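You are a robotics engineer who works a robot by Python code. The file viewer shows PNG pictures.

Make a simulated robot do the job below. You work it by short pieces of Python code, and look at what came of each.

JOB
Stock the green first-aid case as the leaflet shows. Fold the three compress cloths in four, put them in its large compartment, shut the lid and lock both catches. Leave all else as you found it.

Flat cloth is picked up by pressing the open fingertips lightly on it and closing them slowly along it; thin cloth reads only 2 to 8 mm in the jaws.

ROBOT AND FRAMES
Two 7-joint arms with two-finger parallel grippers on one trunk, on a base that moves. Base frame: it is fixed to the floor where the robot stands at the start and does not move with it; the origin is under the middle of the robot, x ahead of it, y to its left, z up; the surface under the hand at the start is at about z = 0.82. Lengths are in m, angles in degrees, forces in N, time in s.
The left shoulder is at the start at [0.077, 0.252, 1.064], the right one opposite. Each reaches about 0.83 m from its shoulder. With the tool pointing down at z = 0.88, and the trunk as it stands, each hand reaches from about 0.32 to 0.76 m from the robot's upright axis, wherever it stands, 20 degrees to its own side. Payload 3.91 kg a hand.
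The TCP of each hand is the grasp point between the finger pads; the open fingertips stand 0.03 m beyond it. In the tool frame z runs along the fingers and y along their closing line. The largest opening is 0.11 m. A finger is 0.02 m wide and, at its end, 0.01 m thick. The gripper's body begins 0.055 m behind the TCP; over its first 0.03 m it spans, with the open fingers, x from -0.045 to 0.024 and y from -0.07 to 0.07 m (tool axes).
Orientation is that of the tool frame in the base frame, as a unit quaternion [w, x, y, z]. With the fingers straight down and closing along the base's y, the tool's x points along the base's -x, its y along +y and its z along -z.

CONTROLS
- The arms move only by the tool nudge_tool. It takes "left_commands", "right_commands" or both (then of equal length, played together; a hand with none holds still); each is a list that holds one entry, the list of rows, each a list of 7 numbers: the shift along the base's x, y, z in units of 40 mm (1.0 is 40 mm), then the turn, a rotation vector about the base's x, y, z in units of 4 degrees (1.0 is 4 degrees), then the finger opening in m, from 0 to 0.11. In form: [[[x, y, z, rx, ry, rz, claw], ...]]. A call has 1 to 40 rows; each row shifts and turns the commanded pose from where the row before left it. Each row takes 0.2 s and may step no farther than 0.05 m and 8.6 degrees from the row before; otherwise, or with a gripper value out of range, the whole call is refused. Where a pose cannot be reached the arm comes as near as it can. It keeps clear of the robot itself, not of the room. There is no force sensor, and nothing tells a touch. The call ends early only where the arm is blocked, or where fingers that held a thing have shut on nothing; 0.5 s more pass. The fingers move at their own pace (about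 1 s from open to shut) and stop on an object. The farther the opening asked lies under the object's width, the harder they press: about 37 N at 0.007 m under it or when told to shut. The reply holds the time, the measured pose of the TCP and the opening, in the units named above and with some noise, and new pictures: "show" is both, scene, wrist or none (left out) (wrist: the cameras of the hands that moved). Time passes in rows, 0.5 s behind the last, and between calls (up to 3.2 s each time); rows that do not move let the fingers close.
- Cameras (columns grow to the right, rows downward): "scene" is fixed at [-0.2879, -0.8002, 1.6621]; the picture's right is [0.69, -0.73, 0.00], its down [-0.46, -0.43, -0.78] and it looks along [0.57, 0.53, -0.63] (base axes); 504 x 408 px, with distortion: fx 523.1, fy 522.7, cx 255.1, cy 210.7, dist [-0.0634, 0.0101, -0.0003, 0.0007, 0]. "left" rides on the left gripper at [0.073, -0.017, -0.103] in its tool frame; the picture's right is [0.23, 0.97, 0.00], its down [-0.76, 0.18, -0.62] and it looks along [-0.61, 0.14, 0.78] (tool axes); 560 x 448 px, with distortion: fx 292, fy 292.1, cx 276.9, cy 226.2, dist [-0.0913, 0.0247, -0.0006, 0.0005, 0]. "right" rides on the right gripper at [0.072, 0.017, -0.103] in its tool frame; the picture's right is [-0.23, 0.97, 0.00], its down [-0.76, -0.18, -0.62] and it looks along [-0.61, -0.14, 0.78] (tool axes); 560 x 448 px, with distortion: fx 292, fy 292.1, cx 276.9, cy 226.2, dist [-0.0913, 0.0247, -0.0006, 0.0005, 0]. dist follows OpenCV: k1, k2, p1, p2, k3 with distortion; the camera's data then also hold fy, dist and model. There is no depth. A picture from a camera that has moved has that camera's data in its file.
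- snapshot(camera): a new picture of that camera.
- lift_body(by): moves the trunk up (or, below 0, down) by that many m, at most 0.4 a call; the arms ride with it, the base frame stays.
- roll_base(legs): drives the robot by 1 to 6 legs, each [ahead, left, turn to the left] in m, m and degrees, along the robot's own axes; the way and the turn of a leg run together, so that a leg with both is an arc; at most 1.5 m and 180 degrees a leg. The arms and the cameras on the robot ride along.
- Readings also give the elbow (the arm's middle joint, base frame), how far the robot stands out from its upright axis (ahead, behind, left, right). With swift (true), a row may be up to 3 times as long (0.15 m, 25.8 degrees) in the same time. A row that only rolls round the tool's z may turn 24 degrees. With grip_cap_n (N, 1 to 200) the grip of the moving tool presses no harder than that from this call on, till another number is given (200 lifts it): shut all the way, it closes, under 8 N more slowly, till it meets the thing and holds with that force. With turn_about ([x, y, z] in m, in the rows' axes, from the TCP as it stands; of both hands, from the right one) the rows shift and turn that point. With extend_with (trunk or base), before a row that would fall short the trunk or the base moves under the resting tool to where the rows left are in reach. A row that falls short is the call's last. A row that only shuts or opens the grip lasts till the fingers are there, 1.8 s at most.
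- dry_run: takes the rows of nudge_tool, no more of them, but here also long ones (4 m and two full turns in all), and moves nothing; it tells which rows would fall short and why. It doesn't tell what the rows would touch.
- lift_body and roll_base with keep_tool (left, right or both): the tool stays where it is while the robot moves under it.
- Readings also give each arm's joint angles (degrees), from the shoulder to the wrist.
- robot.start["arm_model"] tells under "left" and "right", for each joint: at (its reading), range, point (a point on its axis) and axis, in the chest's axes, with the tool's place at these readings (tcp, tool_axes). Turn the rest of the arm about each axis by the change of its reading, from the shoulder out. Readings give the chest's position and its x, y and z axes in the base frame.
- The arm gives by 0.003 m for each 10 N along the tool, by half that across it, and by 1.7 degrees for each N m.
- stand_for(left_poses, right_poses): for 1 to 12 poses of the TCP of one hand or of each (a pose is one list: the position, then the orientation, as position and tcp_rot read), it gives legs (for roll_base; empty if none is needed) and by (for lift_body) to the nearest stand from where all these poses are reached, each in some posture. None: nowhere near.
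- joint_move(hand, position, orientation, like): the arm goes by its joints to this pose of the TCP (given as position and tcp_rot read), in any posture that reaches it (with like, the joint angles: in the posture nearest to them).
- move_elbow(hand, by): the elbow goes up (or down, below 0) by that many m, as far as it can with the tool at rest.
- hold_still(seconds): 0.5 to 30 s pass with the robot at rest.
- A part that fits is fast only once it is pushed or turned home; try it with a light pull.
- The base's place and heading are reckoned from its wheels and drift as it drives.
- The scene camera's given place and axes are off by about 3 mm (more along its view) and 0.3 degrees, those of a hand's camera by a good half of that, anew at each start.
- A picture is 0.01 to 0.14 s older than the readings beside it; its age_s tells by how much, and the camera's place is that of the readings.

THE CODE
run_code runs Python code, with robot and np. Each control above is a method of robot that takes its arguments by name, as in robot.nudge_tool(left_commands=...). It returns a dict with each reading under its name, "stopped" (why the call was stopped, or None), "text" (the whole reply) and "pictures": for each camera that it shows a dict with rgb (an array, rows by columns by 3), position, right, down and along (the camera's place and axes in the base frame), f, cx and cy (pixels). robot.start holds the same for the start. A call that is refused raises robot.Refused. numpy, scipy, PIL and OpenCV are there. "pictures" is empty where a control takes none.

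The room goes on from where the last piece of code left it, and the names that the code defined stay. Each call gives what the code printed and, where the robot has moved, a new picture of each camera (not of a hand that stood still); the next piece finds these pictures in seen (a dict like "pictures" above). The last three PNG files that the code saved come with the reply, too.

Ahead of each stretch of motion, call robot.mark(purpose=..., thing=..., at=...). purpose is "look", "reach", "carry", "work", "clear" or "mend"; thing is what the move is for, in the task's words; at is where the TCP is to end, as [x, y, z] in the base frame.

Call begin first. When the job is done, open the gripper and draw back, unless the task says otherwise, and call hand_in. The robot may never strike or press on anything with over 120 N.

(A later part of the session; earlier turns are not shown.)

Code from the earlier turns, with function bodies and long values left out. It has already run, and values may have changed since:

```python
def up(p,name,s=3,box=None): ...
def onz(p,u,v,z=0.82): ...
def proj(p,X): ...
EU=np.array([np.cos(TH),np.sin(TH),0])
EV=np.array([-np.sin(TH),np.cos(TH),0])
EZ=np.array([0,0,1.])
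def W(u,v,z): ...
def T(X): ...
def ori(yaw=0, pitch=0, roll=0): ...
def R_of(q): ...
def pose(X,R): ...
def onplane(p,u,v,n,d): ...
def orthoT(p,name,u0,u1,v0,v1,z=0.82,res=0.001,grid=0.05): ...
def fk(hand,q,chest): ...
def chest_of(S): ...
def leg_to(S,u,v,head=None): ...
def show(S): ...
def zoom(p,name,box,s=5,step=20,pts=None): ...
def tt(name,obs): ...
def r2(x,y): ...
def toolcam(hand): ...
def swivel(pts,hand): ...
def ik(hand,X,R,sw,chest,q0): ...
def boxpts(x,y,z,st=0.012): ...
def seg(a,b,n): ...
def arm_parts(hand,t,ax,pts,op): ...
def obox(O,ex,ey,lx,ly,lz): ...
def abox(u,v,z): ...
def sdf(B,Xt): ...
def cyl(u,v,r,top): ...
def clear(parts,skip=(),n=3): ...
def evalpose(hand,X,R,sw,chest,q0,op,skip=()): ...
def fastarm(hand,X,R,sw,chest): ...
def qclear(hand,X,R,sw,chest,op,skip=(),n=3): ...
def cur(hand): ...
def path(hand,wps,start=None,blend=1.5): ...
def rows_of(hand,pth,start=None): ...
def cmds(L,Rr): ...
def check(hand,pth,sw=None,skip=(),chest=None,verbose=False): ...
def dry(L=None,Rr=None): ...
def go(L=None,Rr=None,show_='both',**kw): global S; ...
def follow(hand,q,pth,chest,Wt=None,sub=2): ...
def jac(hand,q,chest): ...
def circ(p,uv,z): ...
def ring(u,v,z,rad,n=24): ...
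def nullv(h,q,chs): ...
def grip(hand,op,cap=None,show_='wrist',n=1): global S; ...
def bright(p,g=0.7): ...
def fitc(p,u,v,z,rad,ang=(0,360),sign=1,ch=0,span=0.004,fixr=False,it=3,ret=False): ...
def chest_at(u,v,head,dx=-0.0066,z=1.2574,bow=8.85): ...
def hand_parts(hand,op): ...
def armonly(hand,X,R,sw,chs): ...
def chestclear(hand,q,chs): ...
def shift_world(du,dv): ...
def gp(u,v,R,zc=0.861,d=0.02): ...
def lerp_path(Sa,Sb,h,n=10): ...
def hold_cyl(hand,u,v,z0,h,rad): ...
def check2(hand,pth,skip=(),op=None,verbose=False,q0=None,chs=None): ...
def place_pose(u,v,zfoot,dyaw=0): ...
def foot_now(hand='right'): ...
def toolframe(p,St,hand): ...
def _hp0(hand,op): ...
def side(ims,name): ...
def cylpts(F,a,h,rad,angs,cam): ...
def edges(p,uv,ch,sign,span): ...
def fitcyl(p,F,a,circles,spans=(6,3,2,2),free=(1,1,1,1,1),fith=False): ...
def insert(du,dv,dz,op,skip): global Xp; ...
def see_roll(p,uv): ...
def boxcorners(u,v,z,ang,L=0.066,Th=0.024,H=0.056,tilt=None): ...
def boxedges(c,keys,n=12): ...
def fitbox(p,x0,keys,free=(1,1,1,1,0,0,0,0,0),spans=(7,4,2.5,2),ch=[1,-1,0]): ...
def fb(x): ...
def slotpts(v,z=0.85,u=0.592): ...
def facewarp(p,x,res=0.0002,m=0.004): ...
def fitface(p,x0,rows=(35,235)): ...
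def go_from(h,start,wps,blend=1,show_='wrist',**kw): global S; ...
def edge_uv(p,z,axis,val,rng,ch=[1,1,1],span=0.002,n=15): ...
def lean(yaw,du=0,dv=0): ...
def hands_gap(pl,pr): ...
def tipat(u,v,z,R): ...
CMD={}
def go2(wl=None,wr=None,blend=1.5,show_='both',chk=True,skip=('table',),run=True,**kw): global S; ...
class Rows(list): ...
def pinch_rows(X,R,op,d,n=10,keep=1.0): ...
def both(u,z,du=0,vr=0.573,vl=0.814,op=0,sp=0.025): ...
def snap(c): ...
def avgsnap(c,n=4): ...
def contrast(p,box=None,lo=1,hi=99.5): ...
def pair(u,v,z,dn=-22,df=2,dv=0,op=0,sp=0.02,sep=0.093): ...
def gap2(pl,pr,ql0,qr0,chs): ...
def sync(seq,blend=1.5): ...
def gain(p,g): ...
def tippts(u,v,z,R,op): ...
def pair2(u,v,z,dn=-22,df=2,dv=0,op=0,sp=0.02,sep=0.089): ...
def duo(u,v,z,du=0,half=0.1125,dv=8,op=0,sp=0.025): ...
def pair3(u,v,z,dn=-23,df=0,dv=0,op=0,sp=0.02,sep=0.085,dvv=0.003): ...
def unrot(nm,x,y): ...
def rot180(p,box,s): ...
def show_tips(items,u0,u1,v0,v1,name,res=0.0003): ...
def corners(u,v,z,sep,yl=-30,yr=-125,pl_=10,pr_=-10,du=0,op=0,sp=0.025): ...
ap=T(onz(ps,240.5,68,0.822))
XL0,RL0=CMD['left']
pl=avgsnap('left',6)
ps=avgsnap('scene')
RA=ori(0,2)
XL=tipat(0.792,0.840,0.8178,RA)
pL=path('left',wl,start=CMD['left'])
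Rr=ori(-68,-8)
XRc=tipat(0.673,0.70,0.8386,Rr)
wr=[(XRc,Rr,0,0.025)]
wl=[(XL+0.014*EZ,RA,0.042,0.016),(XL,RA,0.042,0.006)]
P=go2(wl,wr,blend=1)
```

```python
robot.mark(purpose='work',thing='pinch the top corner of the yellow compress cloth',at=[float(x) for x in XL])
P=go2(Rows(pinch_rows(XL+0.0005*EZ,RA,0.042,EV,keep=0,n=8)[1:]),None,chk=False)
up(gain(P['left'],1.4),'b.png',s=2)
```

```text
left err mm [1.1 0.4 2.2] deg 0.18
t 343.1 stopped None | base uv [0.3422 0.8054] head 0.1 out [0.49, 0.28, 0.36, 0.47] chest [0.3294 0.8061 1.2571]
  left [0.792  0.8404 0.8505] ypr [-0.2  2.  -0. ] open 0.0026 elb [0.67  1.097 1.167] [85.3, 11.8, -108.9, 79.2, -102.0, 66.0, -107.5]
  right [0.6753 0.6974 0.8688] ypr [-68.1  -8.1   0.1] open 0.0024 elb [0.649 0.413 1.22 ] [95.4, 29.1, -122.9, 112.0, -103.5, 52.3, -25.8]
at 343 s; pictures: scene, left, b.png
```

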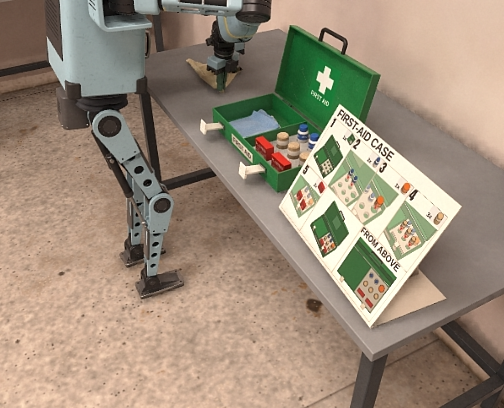

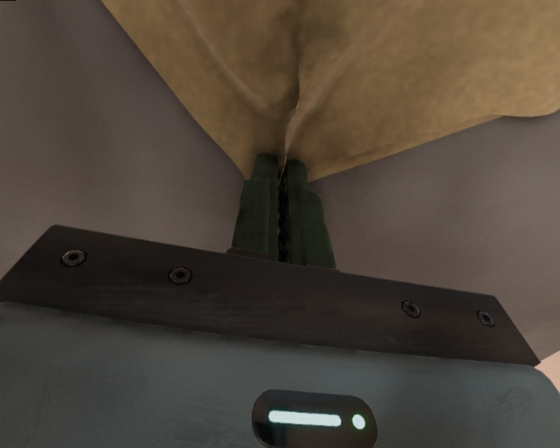

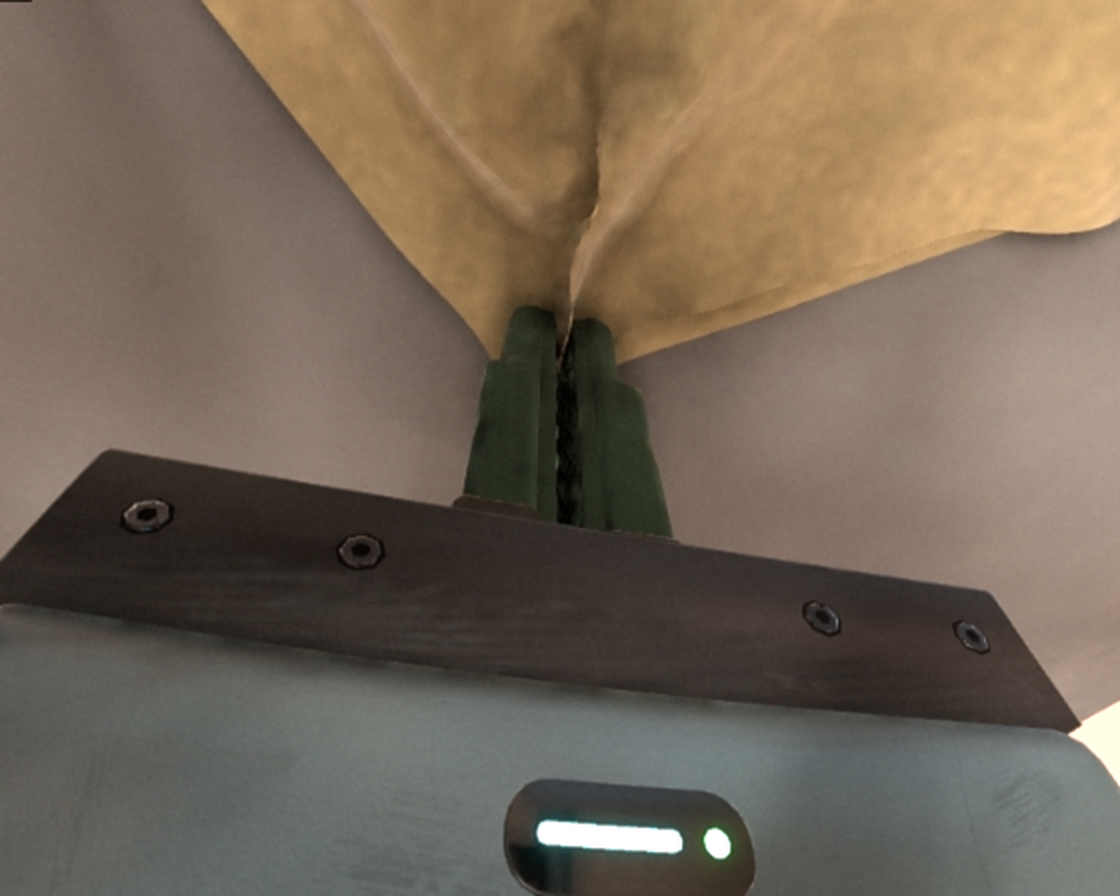

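```python
def edge(u,v,z,sep=0.205,yl=40,yr=-45,out=10,du=0,op=0,sp=0.025):
    Rl=lean(yl,du,out); Rr=lean(yr,du,-out)
    return (tipat(u+0.002,v+sep/2,z+0.821,Rl),Rl,op,sp),(tipat(u-0.002,v-sep/2,z+0.8266,Rr),Rr,op,sp)
R1=lean(10,0,5); R2=lean(-62,0,-9)
seq=[((tipat(0.795,0.862,0.821+0.06,R1),R1,0,0.016),(tipat(0.69,0.70,0.8266+0.06,R2),R2,0,0.016)),
     ((tipat(0.805,0.905,0.821+0.17,lean(28,0,9)),lean(28,0,9),0,0.028),(tipat(0.745,0.715,0.8266+0.17,lean(-52,0,-10)),lean(-52,0,-10),0,0.028)),
     edge(0.81,0.83,0.295,sp=0.028)]
wl,wr=sync(seq)
go2(wl,wr,run=False)
```

```text
left rows 16 end sw 3 limit margins [61. 35. 38. 47. 62. 30. 65.] min clear [((0.283, 'body', 'lid'), 0), ((0.289, 'body', 'lid'), 1), ((0.294, 'body', 'lid'), 2)]
right rows 16 end sw 15 limit margins [51. 50. 24. 28. 60. 38. 99.] min clear [((0.104, 'shell', 'lid'), 0), ((0.105, 'shell', 'lid'), 1), ((0.106, 'shell', 'lid'), 2)]
hands gap (0.026, 'cam', 'cam') at 0 end (0.06, 'cam', 'cam')
every row is in reach
at 343 s; pictures: scene
```

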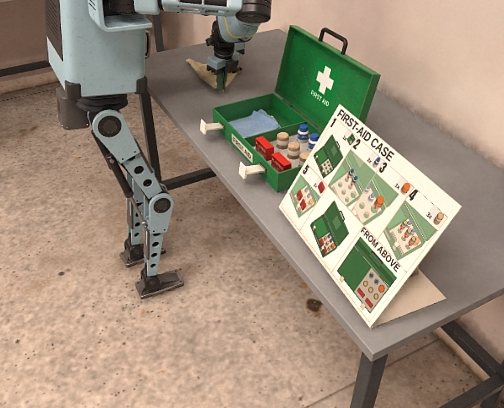

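```python
robot.mark(purpose='work',thing='spread the yellow compress cloth',at=[float(x) for x in wr[-1][0]])
P=go2(wl,wr,chk=False)
pl=avgsnap('left'); pr=avgsnap('right'); ps=avgsnap('scene')
up(gain(pr,1.3),'a.png',s=2); up(gain(pl,1.3),'b.png',s=2); zoom(gain(ps,1.1),'c.png',(180,0,300,100),s=8,step=10)
```

```text
left err mm [ 0.1 -2.4  1. ] deg 0.88
right err mm [0.3 4.5 1. ] deg 0.84
t 346.7 stopped None | base uv [0.3422 0.8054] head 0.1 out [0.53, 0.28, 0.48, 0.45] chest [0.3298 0.8062 1.257 ]
  left [0.8121 0.9353 1.1465] ypr [39.2 -6.7 -8.5] open 0.0026 elb [0.636 1.224 1.309] [110.0, 35.0, -91.9, 95.3, -75.4, 84.1, -79.7]
  right [0.8083 0.7268 1.1521] ypr [-44.4  -7.6   7.8] open 0.0024 elb [0.642 0.43  1.354] [118.9, 26.5, -103.3, 92.4, -67.3, 75.8, -73.0]
at 347 s; pictures: scene, right, left, a.png, b.png, c.png
```

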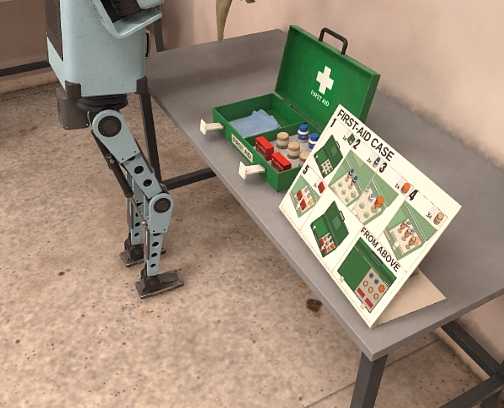

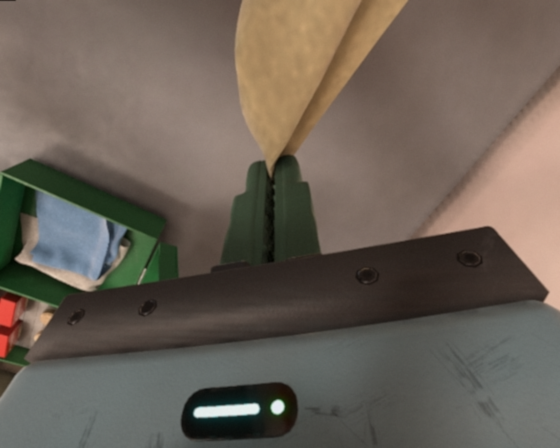

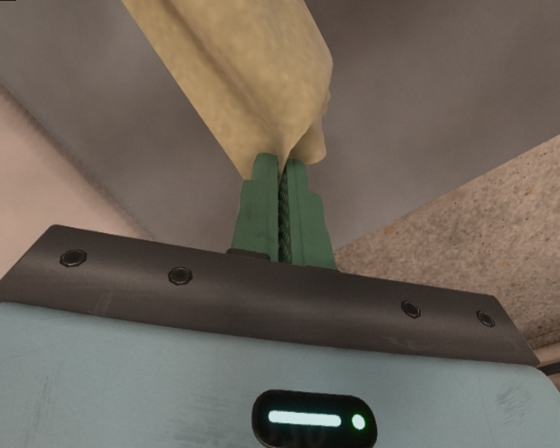

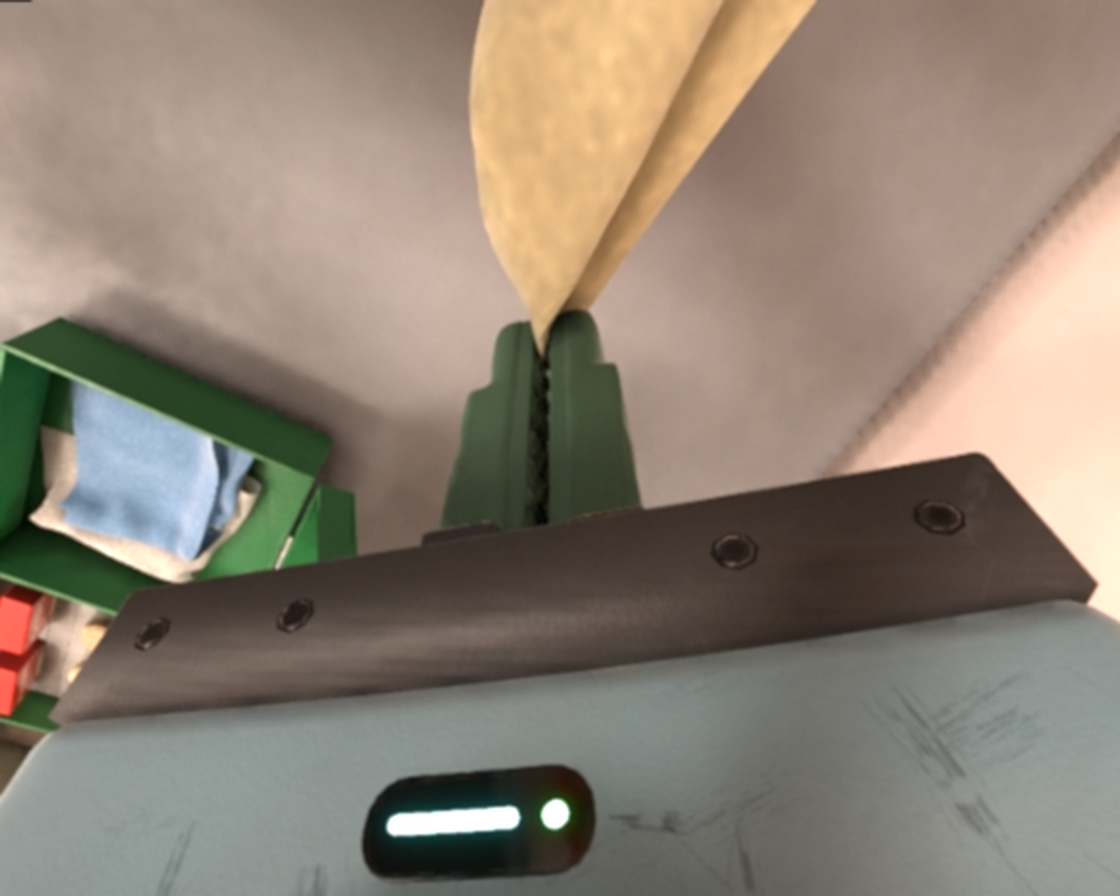

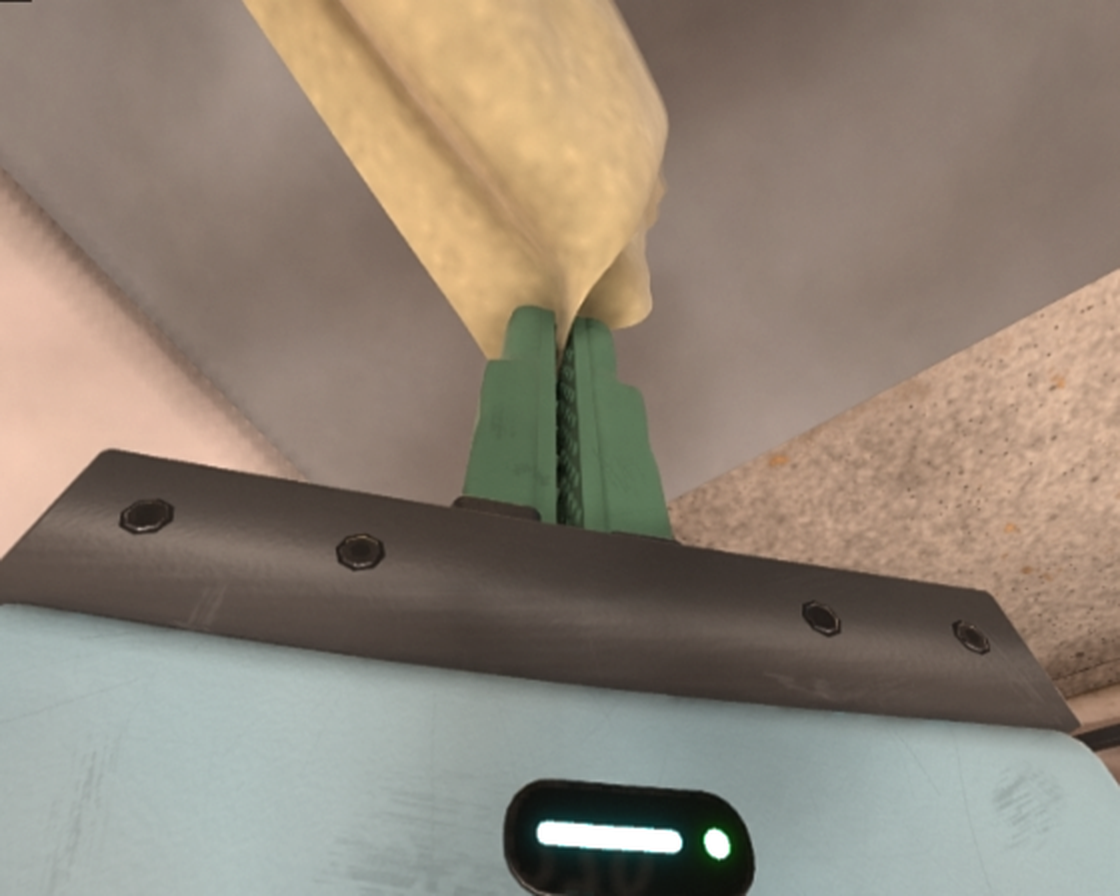

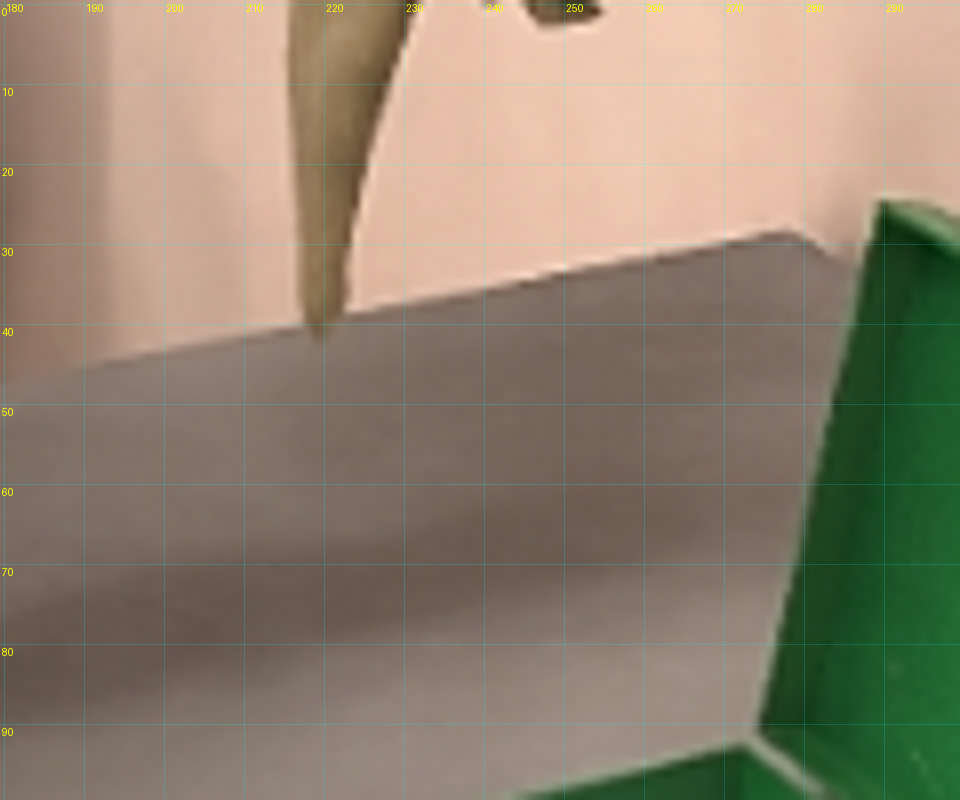

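```python
print('tail tip on u planes',[T(onplane(ps,219,42,W(u,0,0),EU)).round(3) for u in(0.77,0.79,0.81)] if True else '')
for nm,X in(('Rtip',W(0.808,0.732,1.122)),('Ltip',W(0.812,0.93,1.117)),('R bottom',W(0.80,0.71,0.88)),('L bottom',W(0.80,0.95,0.88))): print(nm,np.ravel(proj(ps,X)).round(1))
for z in(1.05,0.95,0.88): print('left cam below',z,np.ravel(proj(pl,W(0.80,0.94,z))).round(0),'right cam below',np.ravel(proj(pr,W(0.80,0.72,z))).round(0))
zoom(gain(pl,1.3),'a.png',(200,60,380,230),s=6)
zoom(gain(pr,1.3),'b.png',(200,40,380,210),s=6)
```

```text
tail tip on u planes [array([ 2.178, -0.867,  1.646]), array([ 2.123, -0.865,  1.646]), array([ 2.07 , -0.864,  1.646])]
Rtip [250.    0.1]
Ltip [225.5 -13.4]
R bottom [251.2  70.9]
L bottom [222.5  48.3]
left cam below 1.05 [310. 148.] right cam below [249. 154.]
left cam below 0.95 [312. 122.] right cam below [248. 128.]
left cam below 0.88 [313. 112.] right cam below [247. 118.]
at 347 s; pictures: a.png, b.png
```

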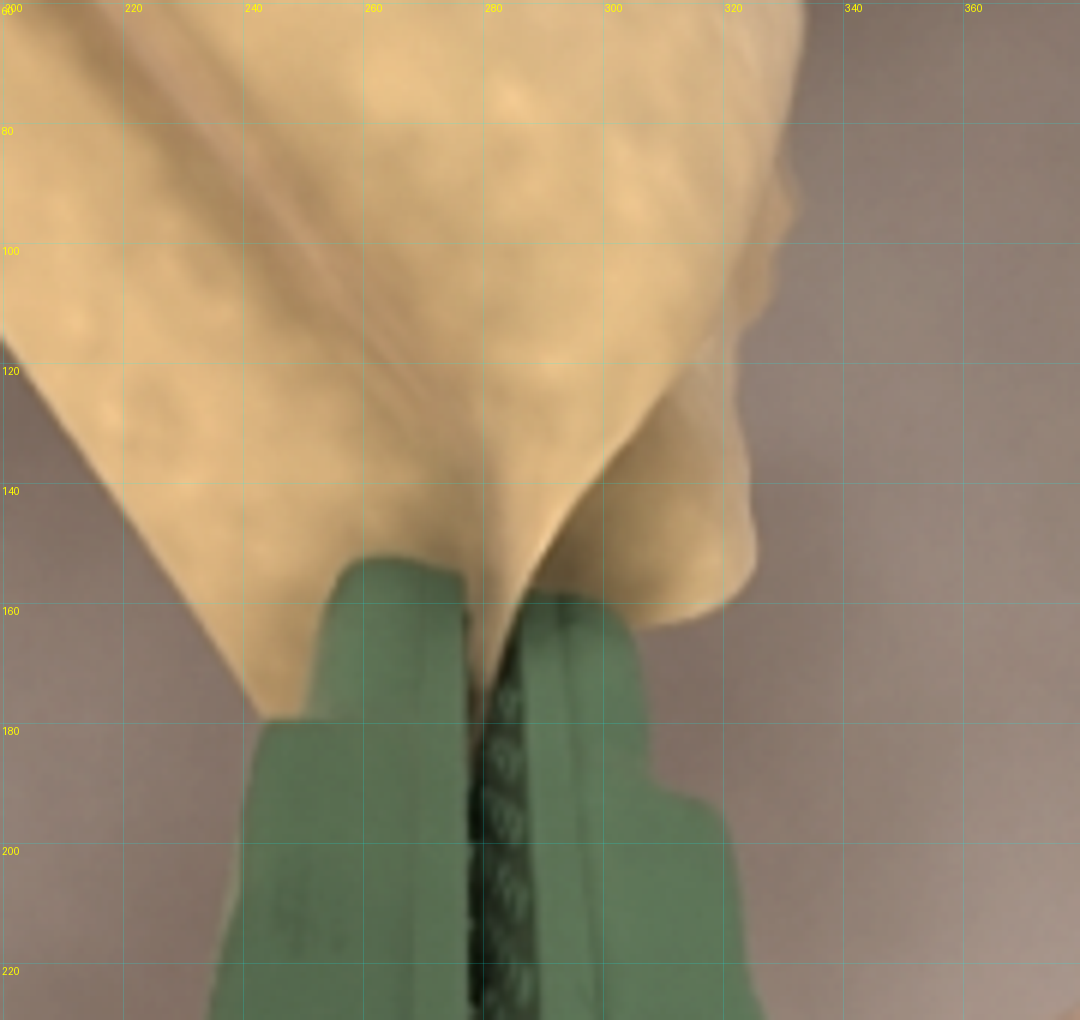

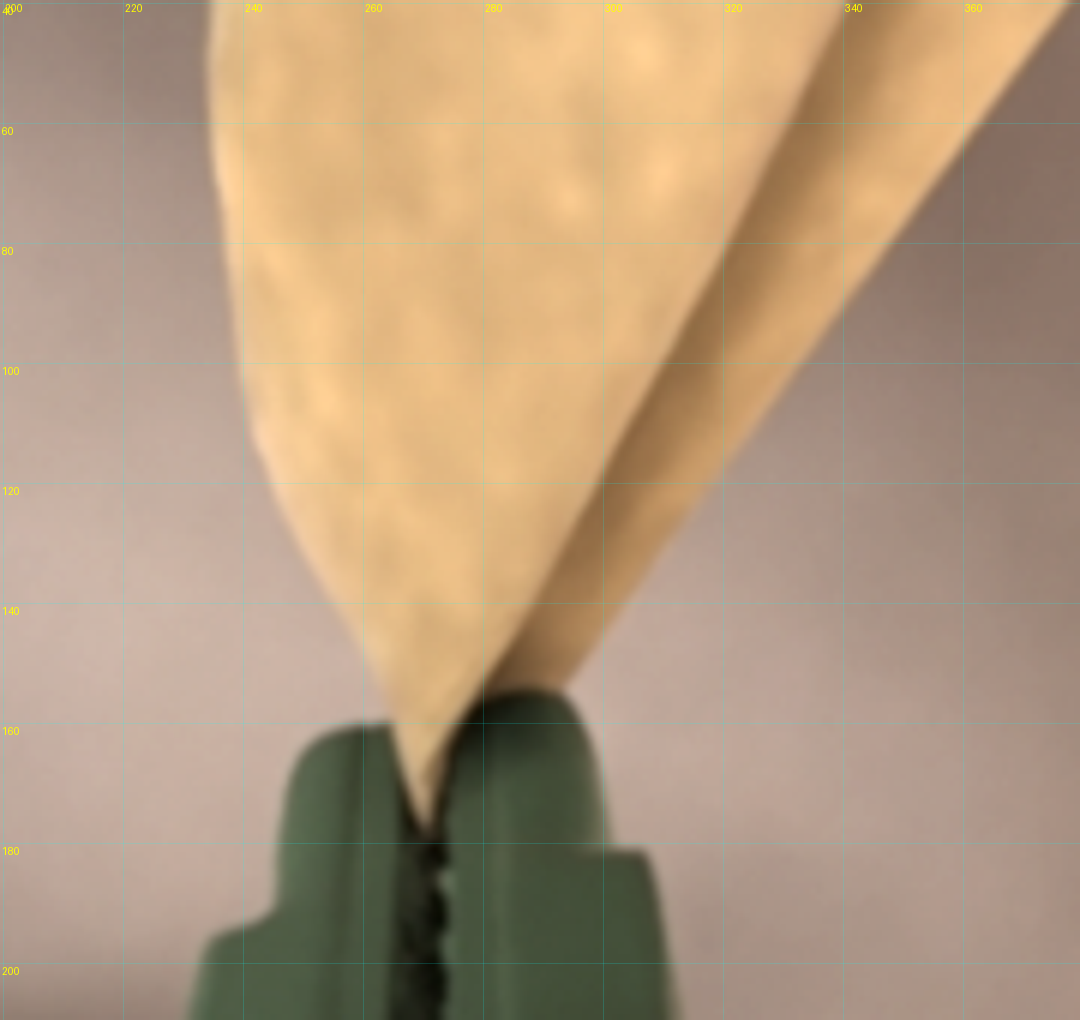

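```python
XL,RL=CMD['left']
robot.mark(purpose='mend',thing='lower corner of the yellow compress cloth caught in the left pinch',at=[float(x) for x in XL+0.01*EV])
P=go2([(XL,RL,0,0.01,2),(XL+0.01*EV,RL,0,0.003)],None,blend=0.5,chk=False,grip_cap_n=2)
print(T(cur('right')[0]-CMD['right'][0])*1000)
ps=avgsnap('scene')
up(gain(P['left'],1.3),'b.png',s=2); zoom(gain(ps,1.1),'c.png',(180,0,300,100),s=8,step=10)
```

```text
left err mm [0.5 1.1 0.6] deg 0.22
time: 348.8
left_position: [1.0727, 0.6401, 1.1461]
left_tcp_rot: [-0.041, -0.184, 0.979, -0.076]
left_opening: 0.0
left_joint angles: [110.1, 36.4, -92.0, 95.6, -75.7, 85.2, -80.6]
left_elbow: [0.9911, 0.965, 1.3078]
right_position: [0.9972, 0.4274, 1.1512]
right_tcp_rot: [-0.019, 0.525, 0.847, 0.085]
right_opening: 0.0024
right_joint angles: [119.0, 26.5, -103.5, 92.3, -67.5, 76.4, -73.1]
right_elbow: [0.746, 0.203, 1.3551]
left joints allow a turn about the tool's z of: [90.0, -270.0]
trunk travel left (down, up): [-0.507, 0.007]
robot x, y, heading: [0.5812, 0.6542, -18.5]
stands out: [0.53, 0.28, 0.49, 0.45]
chest position: [0.5697, 0.6588, 1.257]
chest axes: [[0.9354, -0.3184, -0.1541], [0.3222, 0.9467, 0.0001], [0.1459, -0.0497, 0.9881]]
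stopped in row 6 (left hand): the held thing left the tool; the commanded pose is now the measured one
t 348.8 stopped stopped in row 6 (left hand): the held thing left the tool; the commanded pose is now the measured one | base uv [0.3422 0.8054] head 0.1 out [0.53, 0.28, 0.49, 0.45] chest [0.3298 0.8061 1.257 ]
  left [0.8125 0.9488 1.1461] ypr [39.5 -6.2 -7.7] open 0.0 elb [0.632 1.231 1.308] [110.1, 36.4, -92.0, 95.6, -75.7, 85.2, -80.6]
  right [0.8088 0.7231 1.1512] ypr [-44.5  -7.    7.2] open 0.0024 elb [0.642 0.43  1.355] [119.0, 26.5, -103.5, 92.3, -67.5, 76.4, -73.1]
Traceback (most recent call last):
  File "code189", line 5, in <module>
    print(T(cur('right')[0]-CMD['right'][0])*1000)
                            ~~~^^^^^^^^^
KeyError: 'right'
at 349 s; pictures: scene, right, left
```

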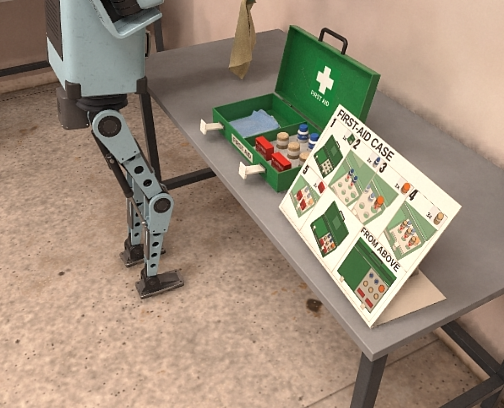

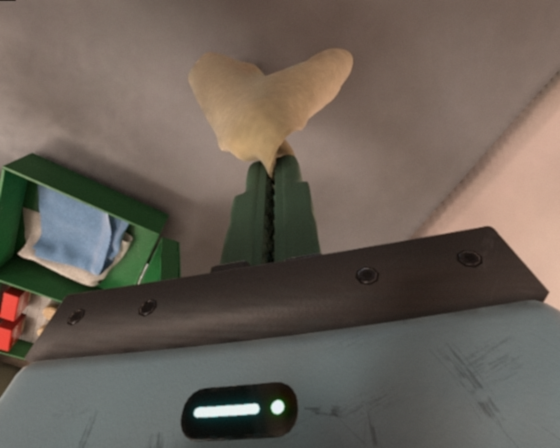

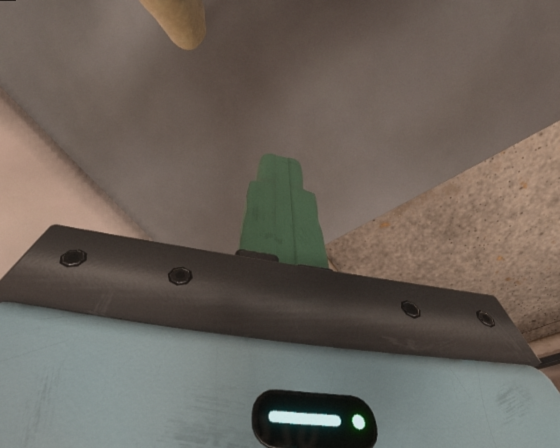

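```python
pl=avgsnap('left'); pr=avgsnap('right'); ps=avgsnap('scene',8)
zoom(gain(pr,1.3),'a.png',(160,20,380,200),s=5); zoom(gain(ps,1.25),'c.png',(205,0,285,95),s=11,step=10)
```

```text
at 354 s; pictures: a.png, c.png
```

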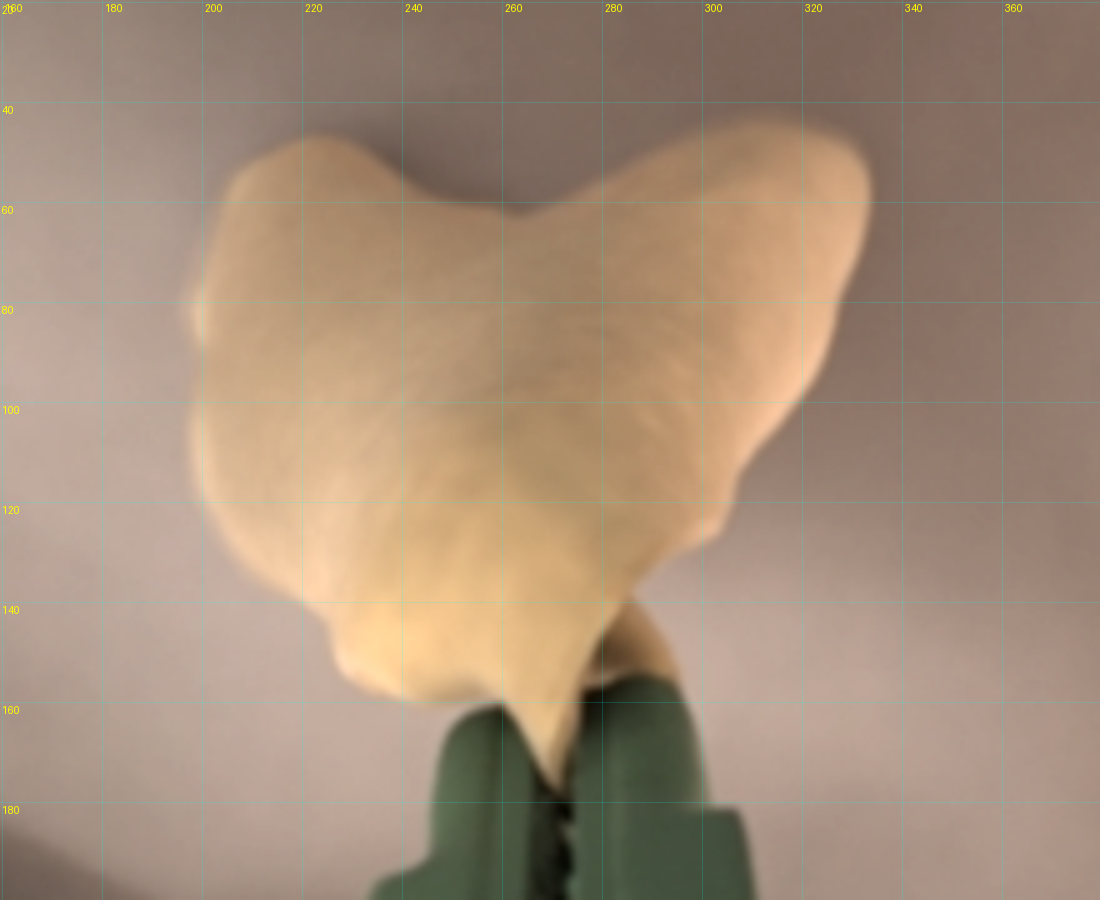

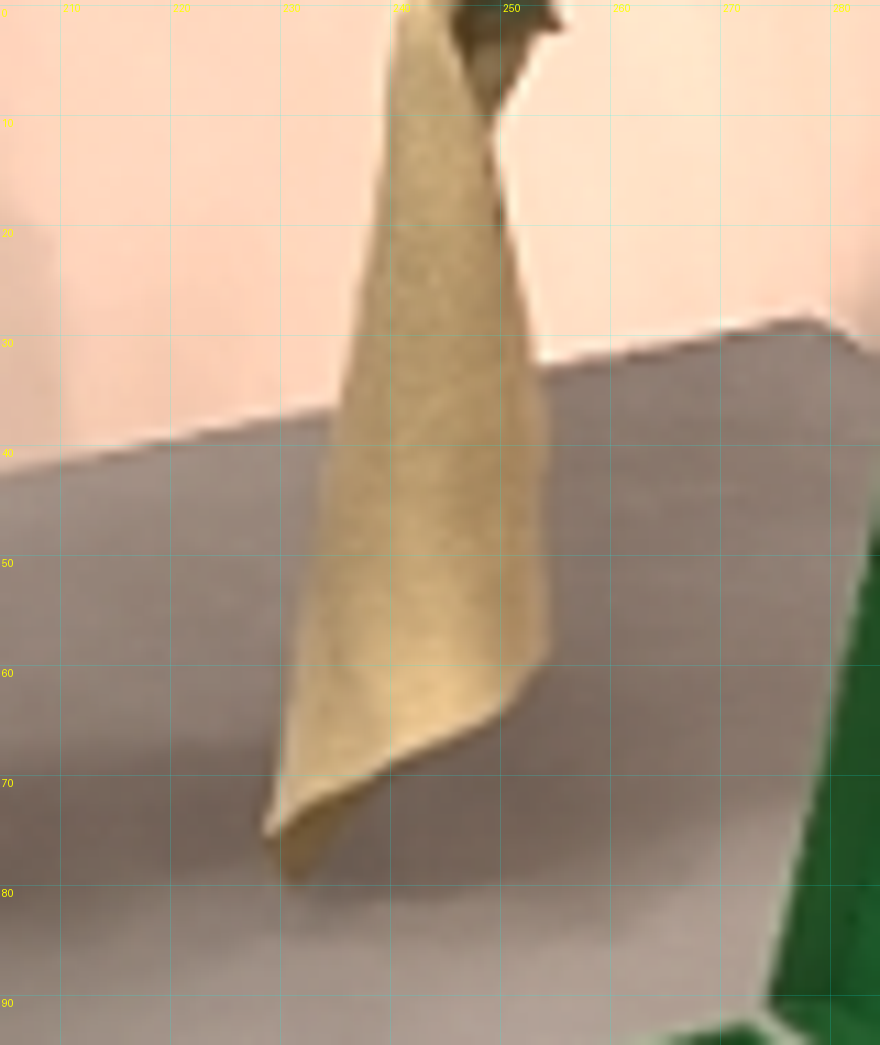

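```python
Rr=lean(-165,0,-6); XR=tipat(0.83,0.76,1.185,Rr)
Rl=lean(0,-22,22); XL=tipat(0.70,0.91,0.96,Rl)
wr=[(tipat(0.82,0.745,1.185,lean(-85,0,-8)),lean(-85,0,-8),0,0.025),(XR,Rr,0,0.025)]
wl=[(W(0.74,0.98,1.08),lean(20,-10,16),0.03,0.03),(XL,Rl,0.05,0.025)]
wl,wr=sync(list(zip(wl,wr)))
go2(wl,wr,run=False)
M=Rl.as_matrix(); cam=XL+M@np.array([0.073,-0.017,-0.103]); print('cam',T(cam))
def campose(h,X,R):
    M=R.as_matrix(); s=1 if h=='left' else -1; p=dict(pl if h=='left' else pr)
    p['position']=X+M@np.array([0.073,-0.017*s,-0.103]); p['right']=M@np.array([0.23*s,0.97,0]); p['down']=M@np.array([-0.76,0.18*s,-0.62]); p['along']=M@np.array([-0.61,0.14*s,0.78]); return p
pc=campose('left',XL,Rl)
for X in((0.80,0.76,0.94),(0.80,0.76,0.85),(0.80,0.76,1.0),(0.76,0.76,0.93)): print(X,np.ravel(proj(pc,W(*X))).round(0))
```

```text
left rows 18 end sw 4 limit margins [60. 61. 44.  8. 30. 31. 82.] min clear [((0.316, 'body', 'wall'), 0), ((0.331, 'body', 'wall'), 1), ((0.348, 'body', 'wall'), 2)]
right rows 18 end sw 35 limit margins [ 36.  36.  29.  52.  97.  34. 101.] min clear [((0.174, 'body', 'lid'), 0), ((0.185, 'body', 'lid'), 1), ((0.199, 'body', 'lid'), 2)]
hands gap (0.074, 'cam', 'cam') at 0 end (0.202, 'body', 'fing')
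every row is in reach
cam [0.5824 0.9376 1.0534]
(0.8, 0.76, 0.94) [128. 165.]
(0.8, 0.76, 0.85) [185. 111.]
(0.8, 0.76, 1.0) [ 79. 211.]
(0.76, 0.76, 0.93) [122. 125.]
at 354 s; pictures: scene
```

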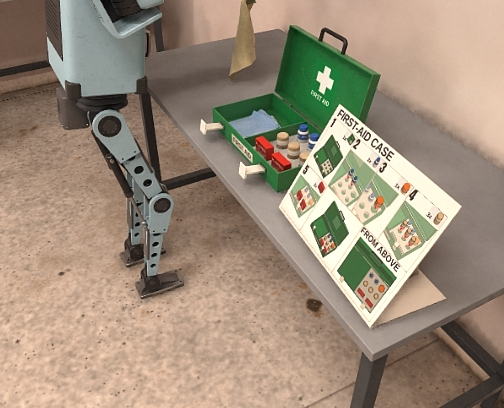

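```python
Rl=lean(0,-22,22); XL=tipat(0.725,0.905,0.96,Rl)
wr=[(tipat(0.825,0.745,1.185,lean(-85,0,-8)),lean(-85,0,-8),0,0.025),(tipat(0.845,0.76,1.185,Rr),Rr,0,0.025)]
wl=[(W(0.76,0.975,1.08),lean(20,-10,16),0.03,0.03),(XL,Rl,0.05,0.025)]
wl,wr=sync(list(zip(wl,wr)))
robot.mark(purpose='mend',thing='side corner of the hanging yellow compress cloth',at=[float(x) for x in XL])
P=go2(wl,wr,grip_cap_n=200)
pl=avgsnap('left'); pr=avgsnap('right'); ps=avgsnap('scene',8)
zoom(gain(pl,1.3),'a.png',(0,40,300,300),s=4); zoom(gain(ps,1.25),'c.png',(215,0,295,95),s=11,step=10)
```

```text
left rows 18 end sw 4 limit margins [60. 60. 45. 13. 34. 31. 80.] min clear [((0.315, 'body', 'wall'), 0), ((0.326, 'body', 'wall'), 1), ((0.339, 'body', 'wall'), 2)]
right rows 18 end sw 35 limit margins [ 38.  34.  29.  52.  97.  33. 101.] min clear [((0.174, 'body', 'lid'), 0), ((0.185, 'body', 'lid'), 1), ((0.199, 'body', 'lid'), 2)]
hands gap (0.074, 'cam', 'cam') at 0 end (0.193, 'body', 'fing')
left err mm [-0.3 -0.9  0.1] deg 0.14
right err mm [ 0.4 -0.1  0.2] deg 0.16
t 357.8 stopped None | base uv [0.3422 0.8054] head 0.1 out [0.61, 0.28, 0.54, 0.37] chest [0.3299 0.806  1.257 ]
  left [0.7137 0.915  0.9858] ypr [  4.5  21.5 -23. ] open 0.0497 elb [0.594 1.282 1.209] [89.8, 47.5, -101.9, 131.0, -130.6, 58.1, -85.4]
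  right [0.8454 0.7568 1.215 ] ypr [-164.9   -1.5   -5.8] open 0.0024 elb [0.634 0.513 1.423] [131.8, 11.5, -117.2, 73.1, -49.5, 78.5, 35.4]
at 359 s; pictures: scene, right, left, a.png, c.png
```

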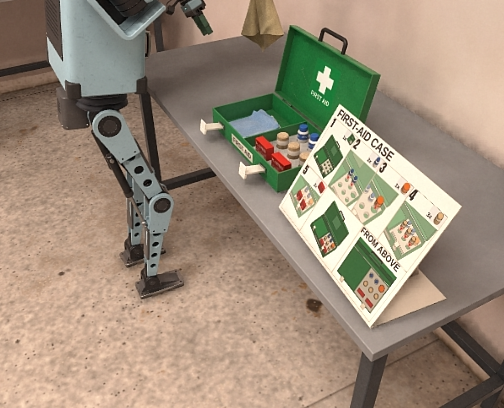

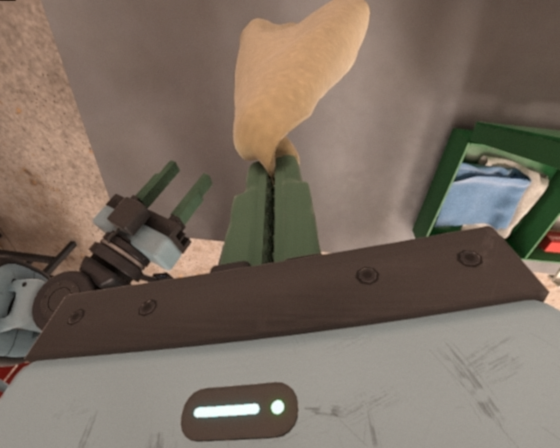

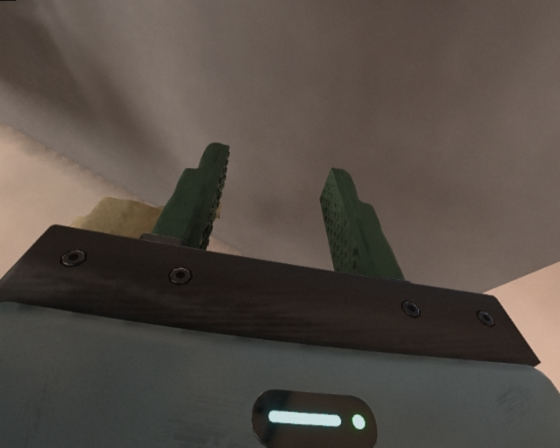

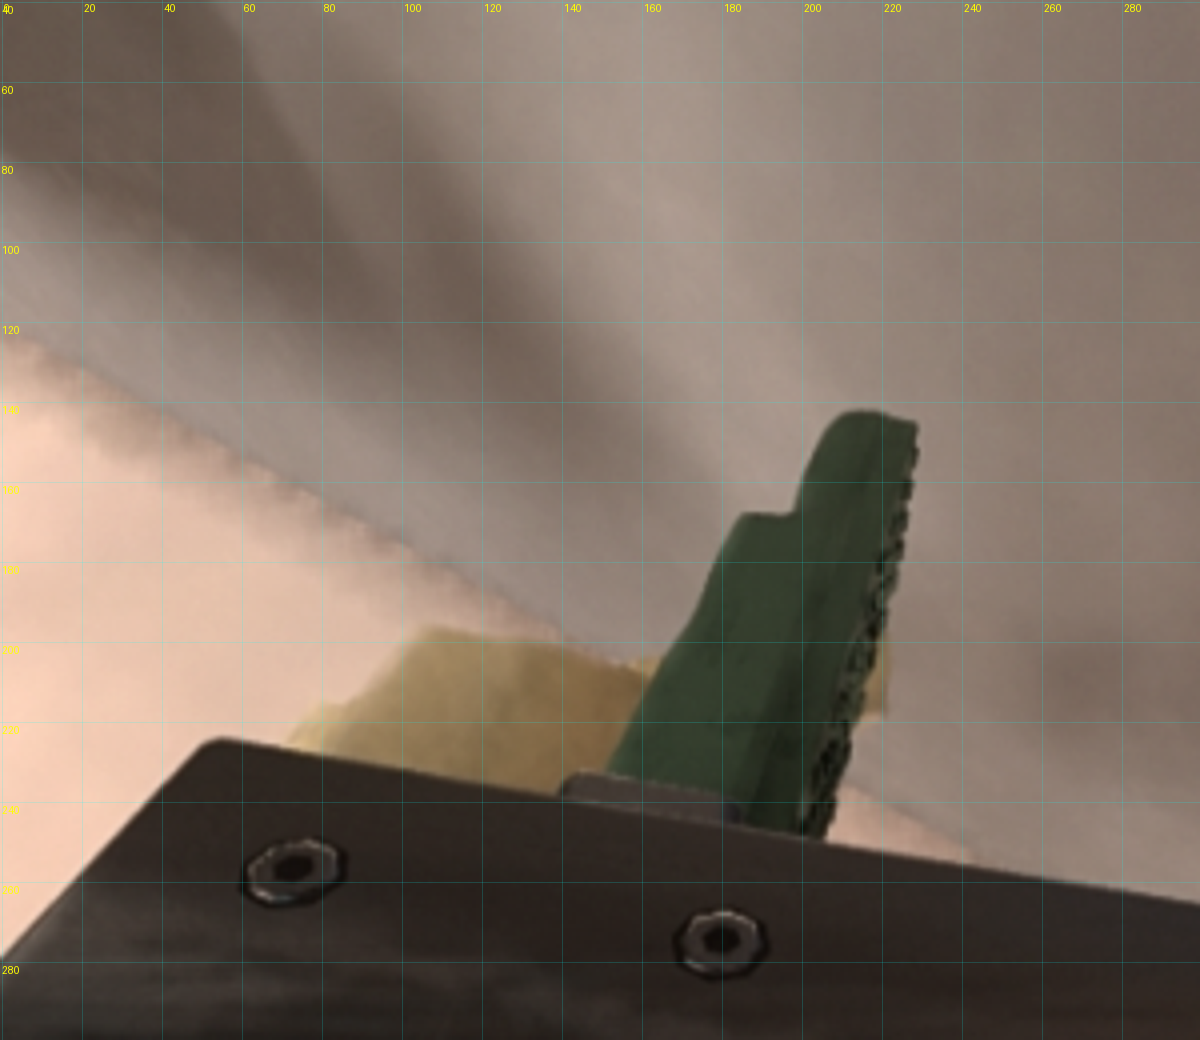

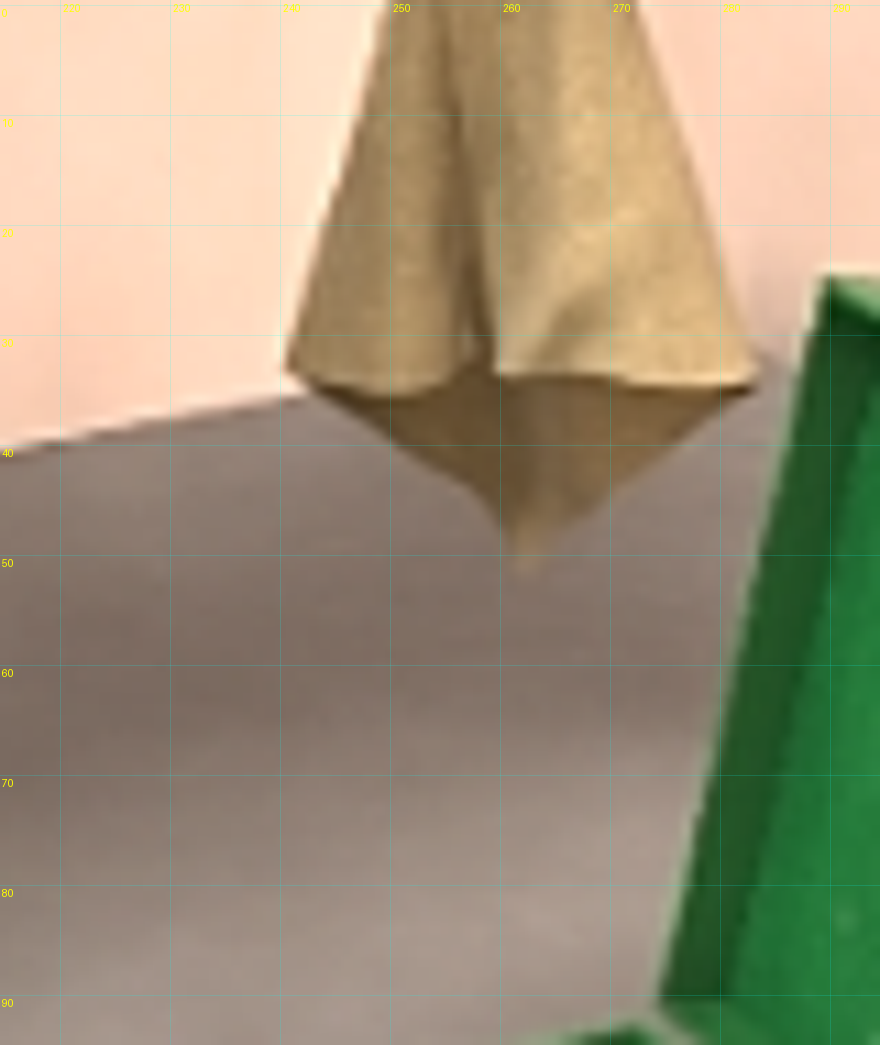

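```python
def rp(u,v,z,yaw=-175,du=0,dv=-6,sp=0.025):
    R=lean(yaw,du,dv); return (tipat(u,v,z+0.8266,R),R,0,sp)
Rl=ori(10,5)
wr=[rp(0.66,0.765,0.365,du=0,sp=0.028),rp(0.655,0.77,0.32,sp=0.022),rp(0.72,0.775,0.25,sp=0.025),rp(0.83,0.78,0.135,du=-4,sp=0.025),rp(0.905,0.78,0.02,du=-10,sp=0.022)]
wl=[(W(0.70,1.03,1.03),lean(10,-10,10),0.04,0.03,7),(W(0.70,1.03,1.03),lean(10,-10,10),0.04,0.03,11),(tipat(0.685,0.90,0.95,Rl),Rl,0.04,0.02,8)]
go2(wl,wr,run=False)
```

```text
left rows 28 end sw 7 limit margins [69. 53. 43. 12. 35. 35. 73.] min clear [((0.358, 'body', 'lid'), 27), ((0.364, 'body', 'lid'), 26), ((0.379, 'body', 'lid'), 25)]
right rows 27 end sw 41 limit margins [21. 22. 12. 26. 96. 37. 99.] min clear [((0.116, 'shell', 'lid'), 25), ((0.116, 'shell', 'lid'), 26), ((0.118, 'shell', 'lid'), 24)]
hands gap (0.095, 'body', 'shell') at 27 end (0.095, 'body', 'shell')
every row is in reach
at 360 s; pictures: scene
```

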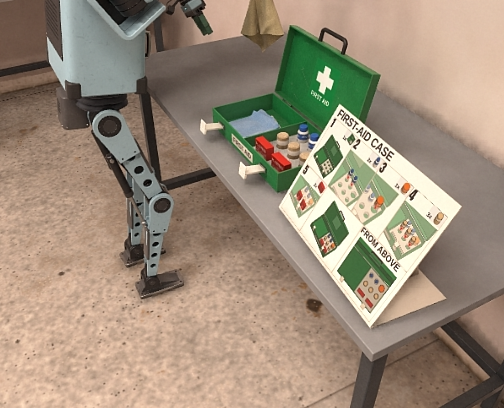

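```python
Rl=ori(5,0)
wl=[(W(0.71,1.03,1.03),lean(10,-8,8),0.04,0.03,7),(W(0.71,1.03,1.03),lean(10,-8,8),0.04,0.03,10),(tipat(0.655,0.86,0.945,Rl),Rl,0.04,0.022,8)]
robot.mark(purpose='mend',thing='lay the yellow compress cloth out with its side corners on top',at=[float(x) for x in wr[-1][0]])
P=go2(wl,wr)
pl=avgsnap('left',6); pr=avgsnap('right'); ps=avgsnap('scene',8)
up(gain(pl,1.3),'b.png',s=2); orthoT(gain(pl,1.3),'a.png',0.52,0.92,0.64,0.92,z=0.826,res=0.0004,grid=0.025); zoom(gain(ps,1.2),'c.png',(160,20,290,110),s=8,step=10)
```

```text
left rows 27 end sw 6 limit margins [68. 46. 44. 13. 35. 36. 72.] min clear [((0.323, 'body', 'lid'), 26), ((0.33, 'body', 'lid'), 25), ((0.348, 'body', 'lid'), 24)]
right rows 27 end sw 41 limit margins [21. 22. 12. 26. 96. 37. 99.] min clear [((0.116, 'shell', 'lid'), 25), ((0.116, 'shell', 'lid'), 26), ((0.118, 'shell', 'lid'), 24)]
hands gap (0.085, 'body', 'shell') at 26 end (0.085, 'body', 'shell')
left err mm [-0.5 -1.  -1. ] deg 0.2
right err mm [0.  0.3 0.5] deg 0.19
t 365.9 stopped None | base uv [0.3422 0.8054] head 0.1 out [0.64, 0.28, 0.42, 0.32] chest [0.33   0.8061 1.2569]
  left [0.6545 0.859  0.974 ] ypr [ 5.2  0.  -0.1] open 0.0396 elb [0.667 1.161 1.228] [95.5, 23.2, -103.3, 119.7, -100.1, 78.8, -76.8]
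  right [0.8998 0.7772 0.8765] ypr [-175.6  -10.3   -5.2] open 0.0022 elb [0.681 0.567 1.218] [95.8, 1.9, -126.2, 58.2, -77.4, 47.1, 50.5]
at 366 s; pictures: scene, right, left, b.png, a.png, c.png
```

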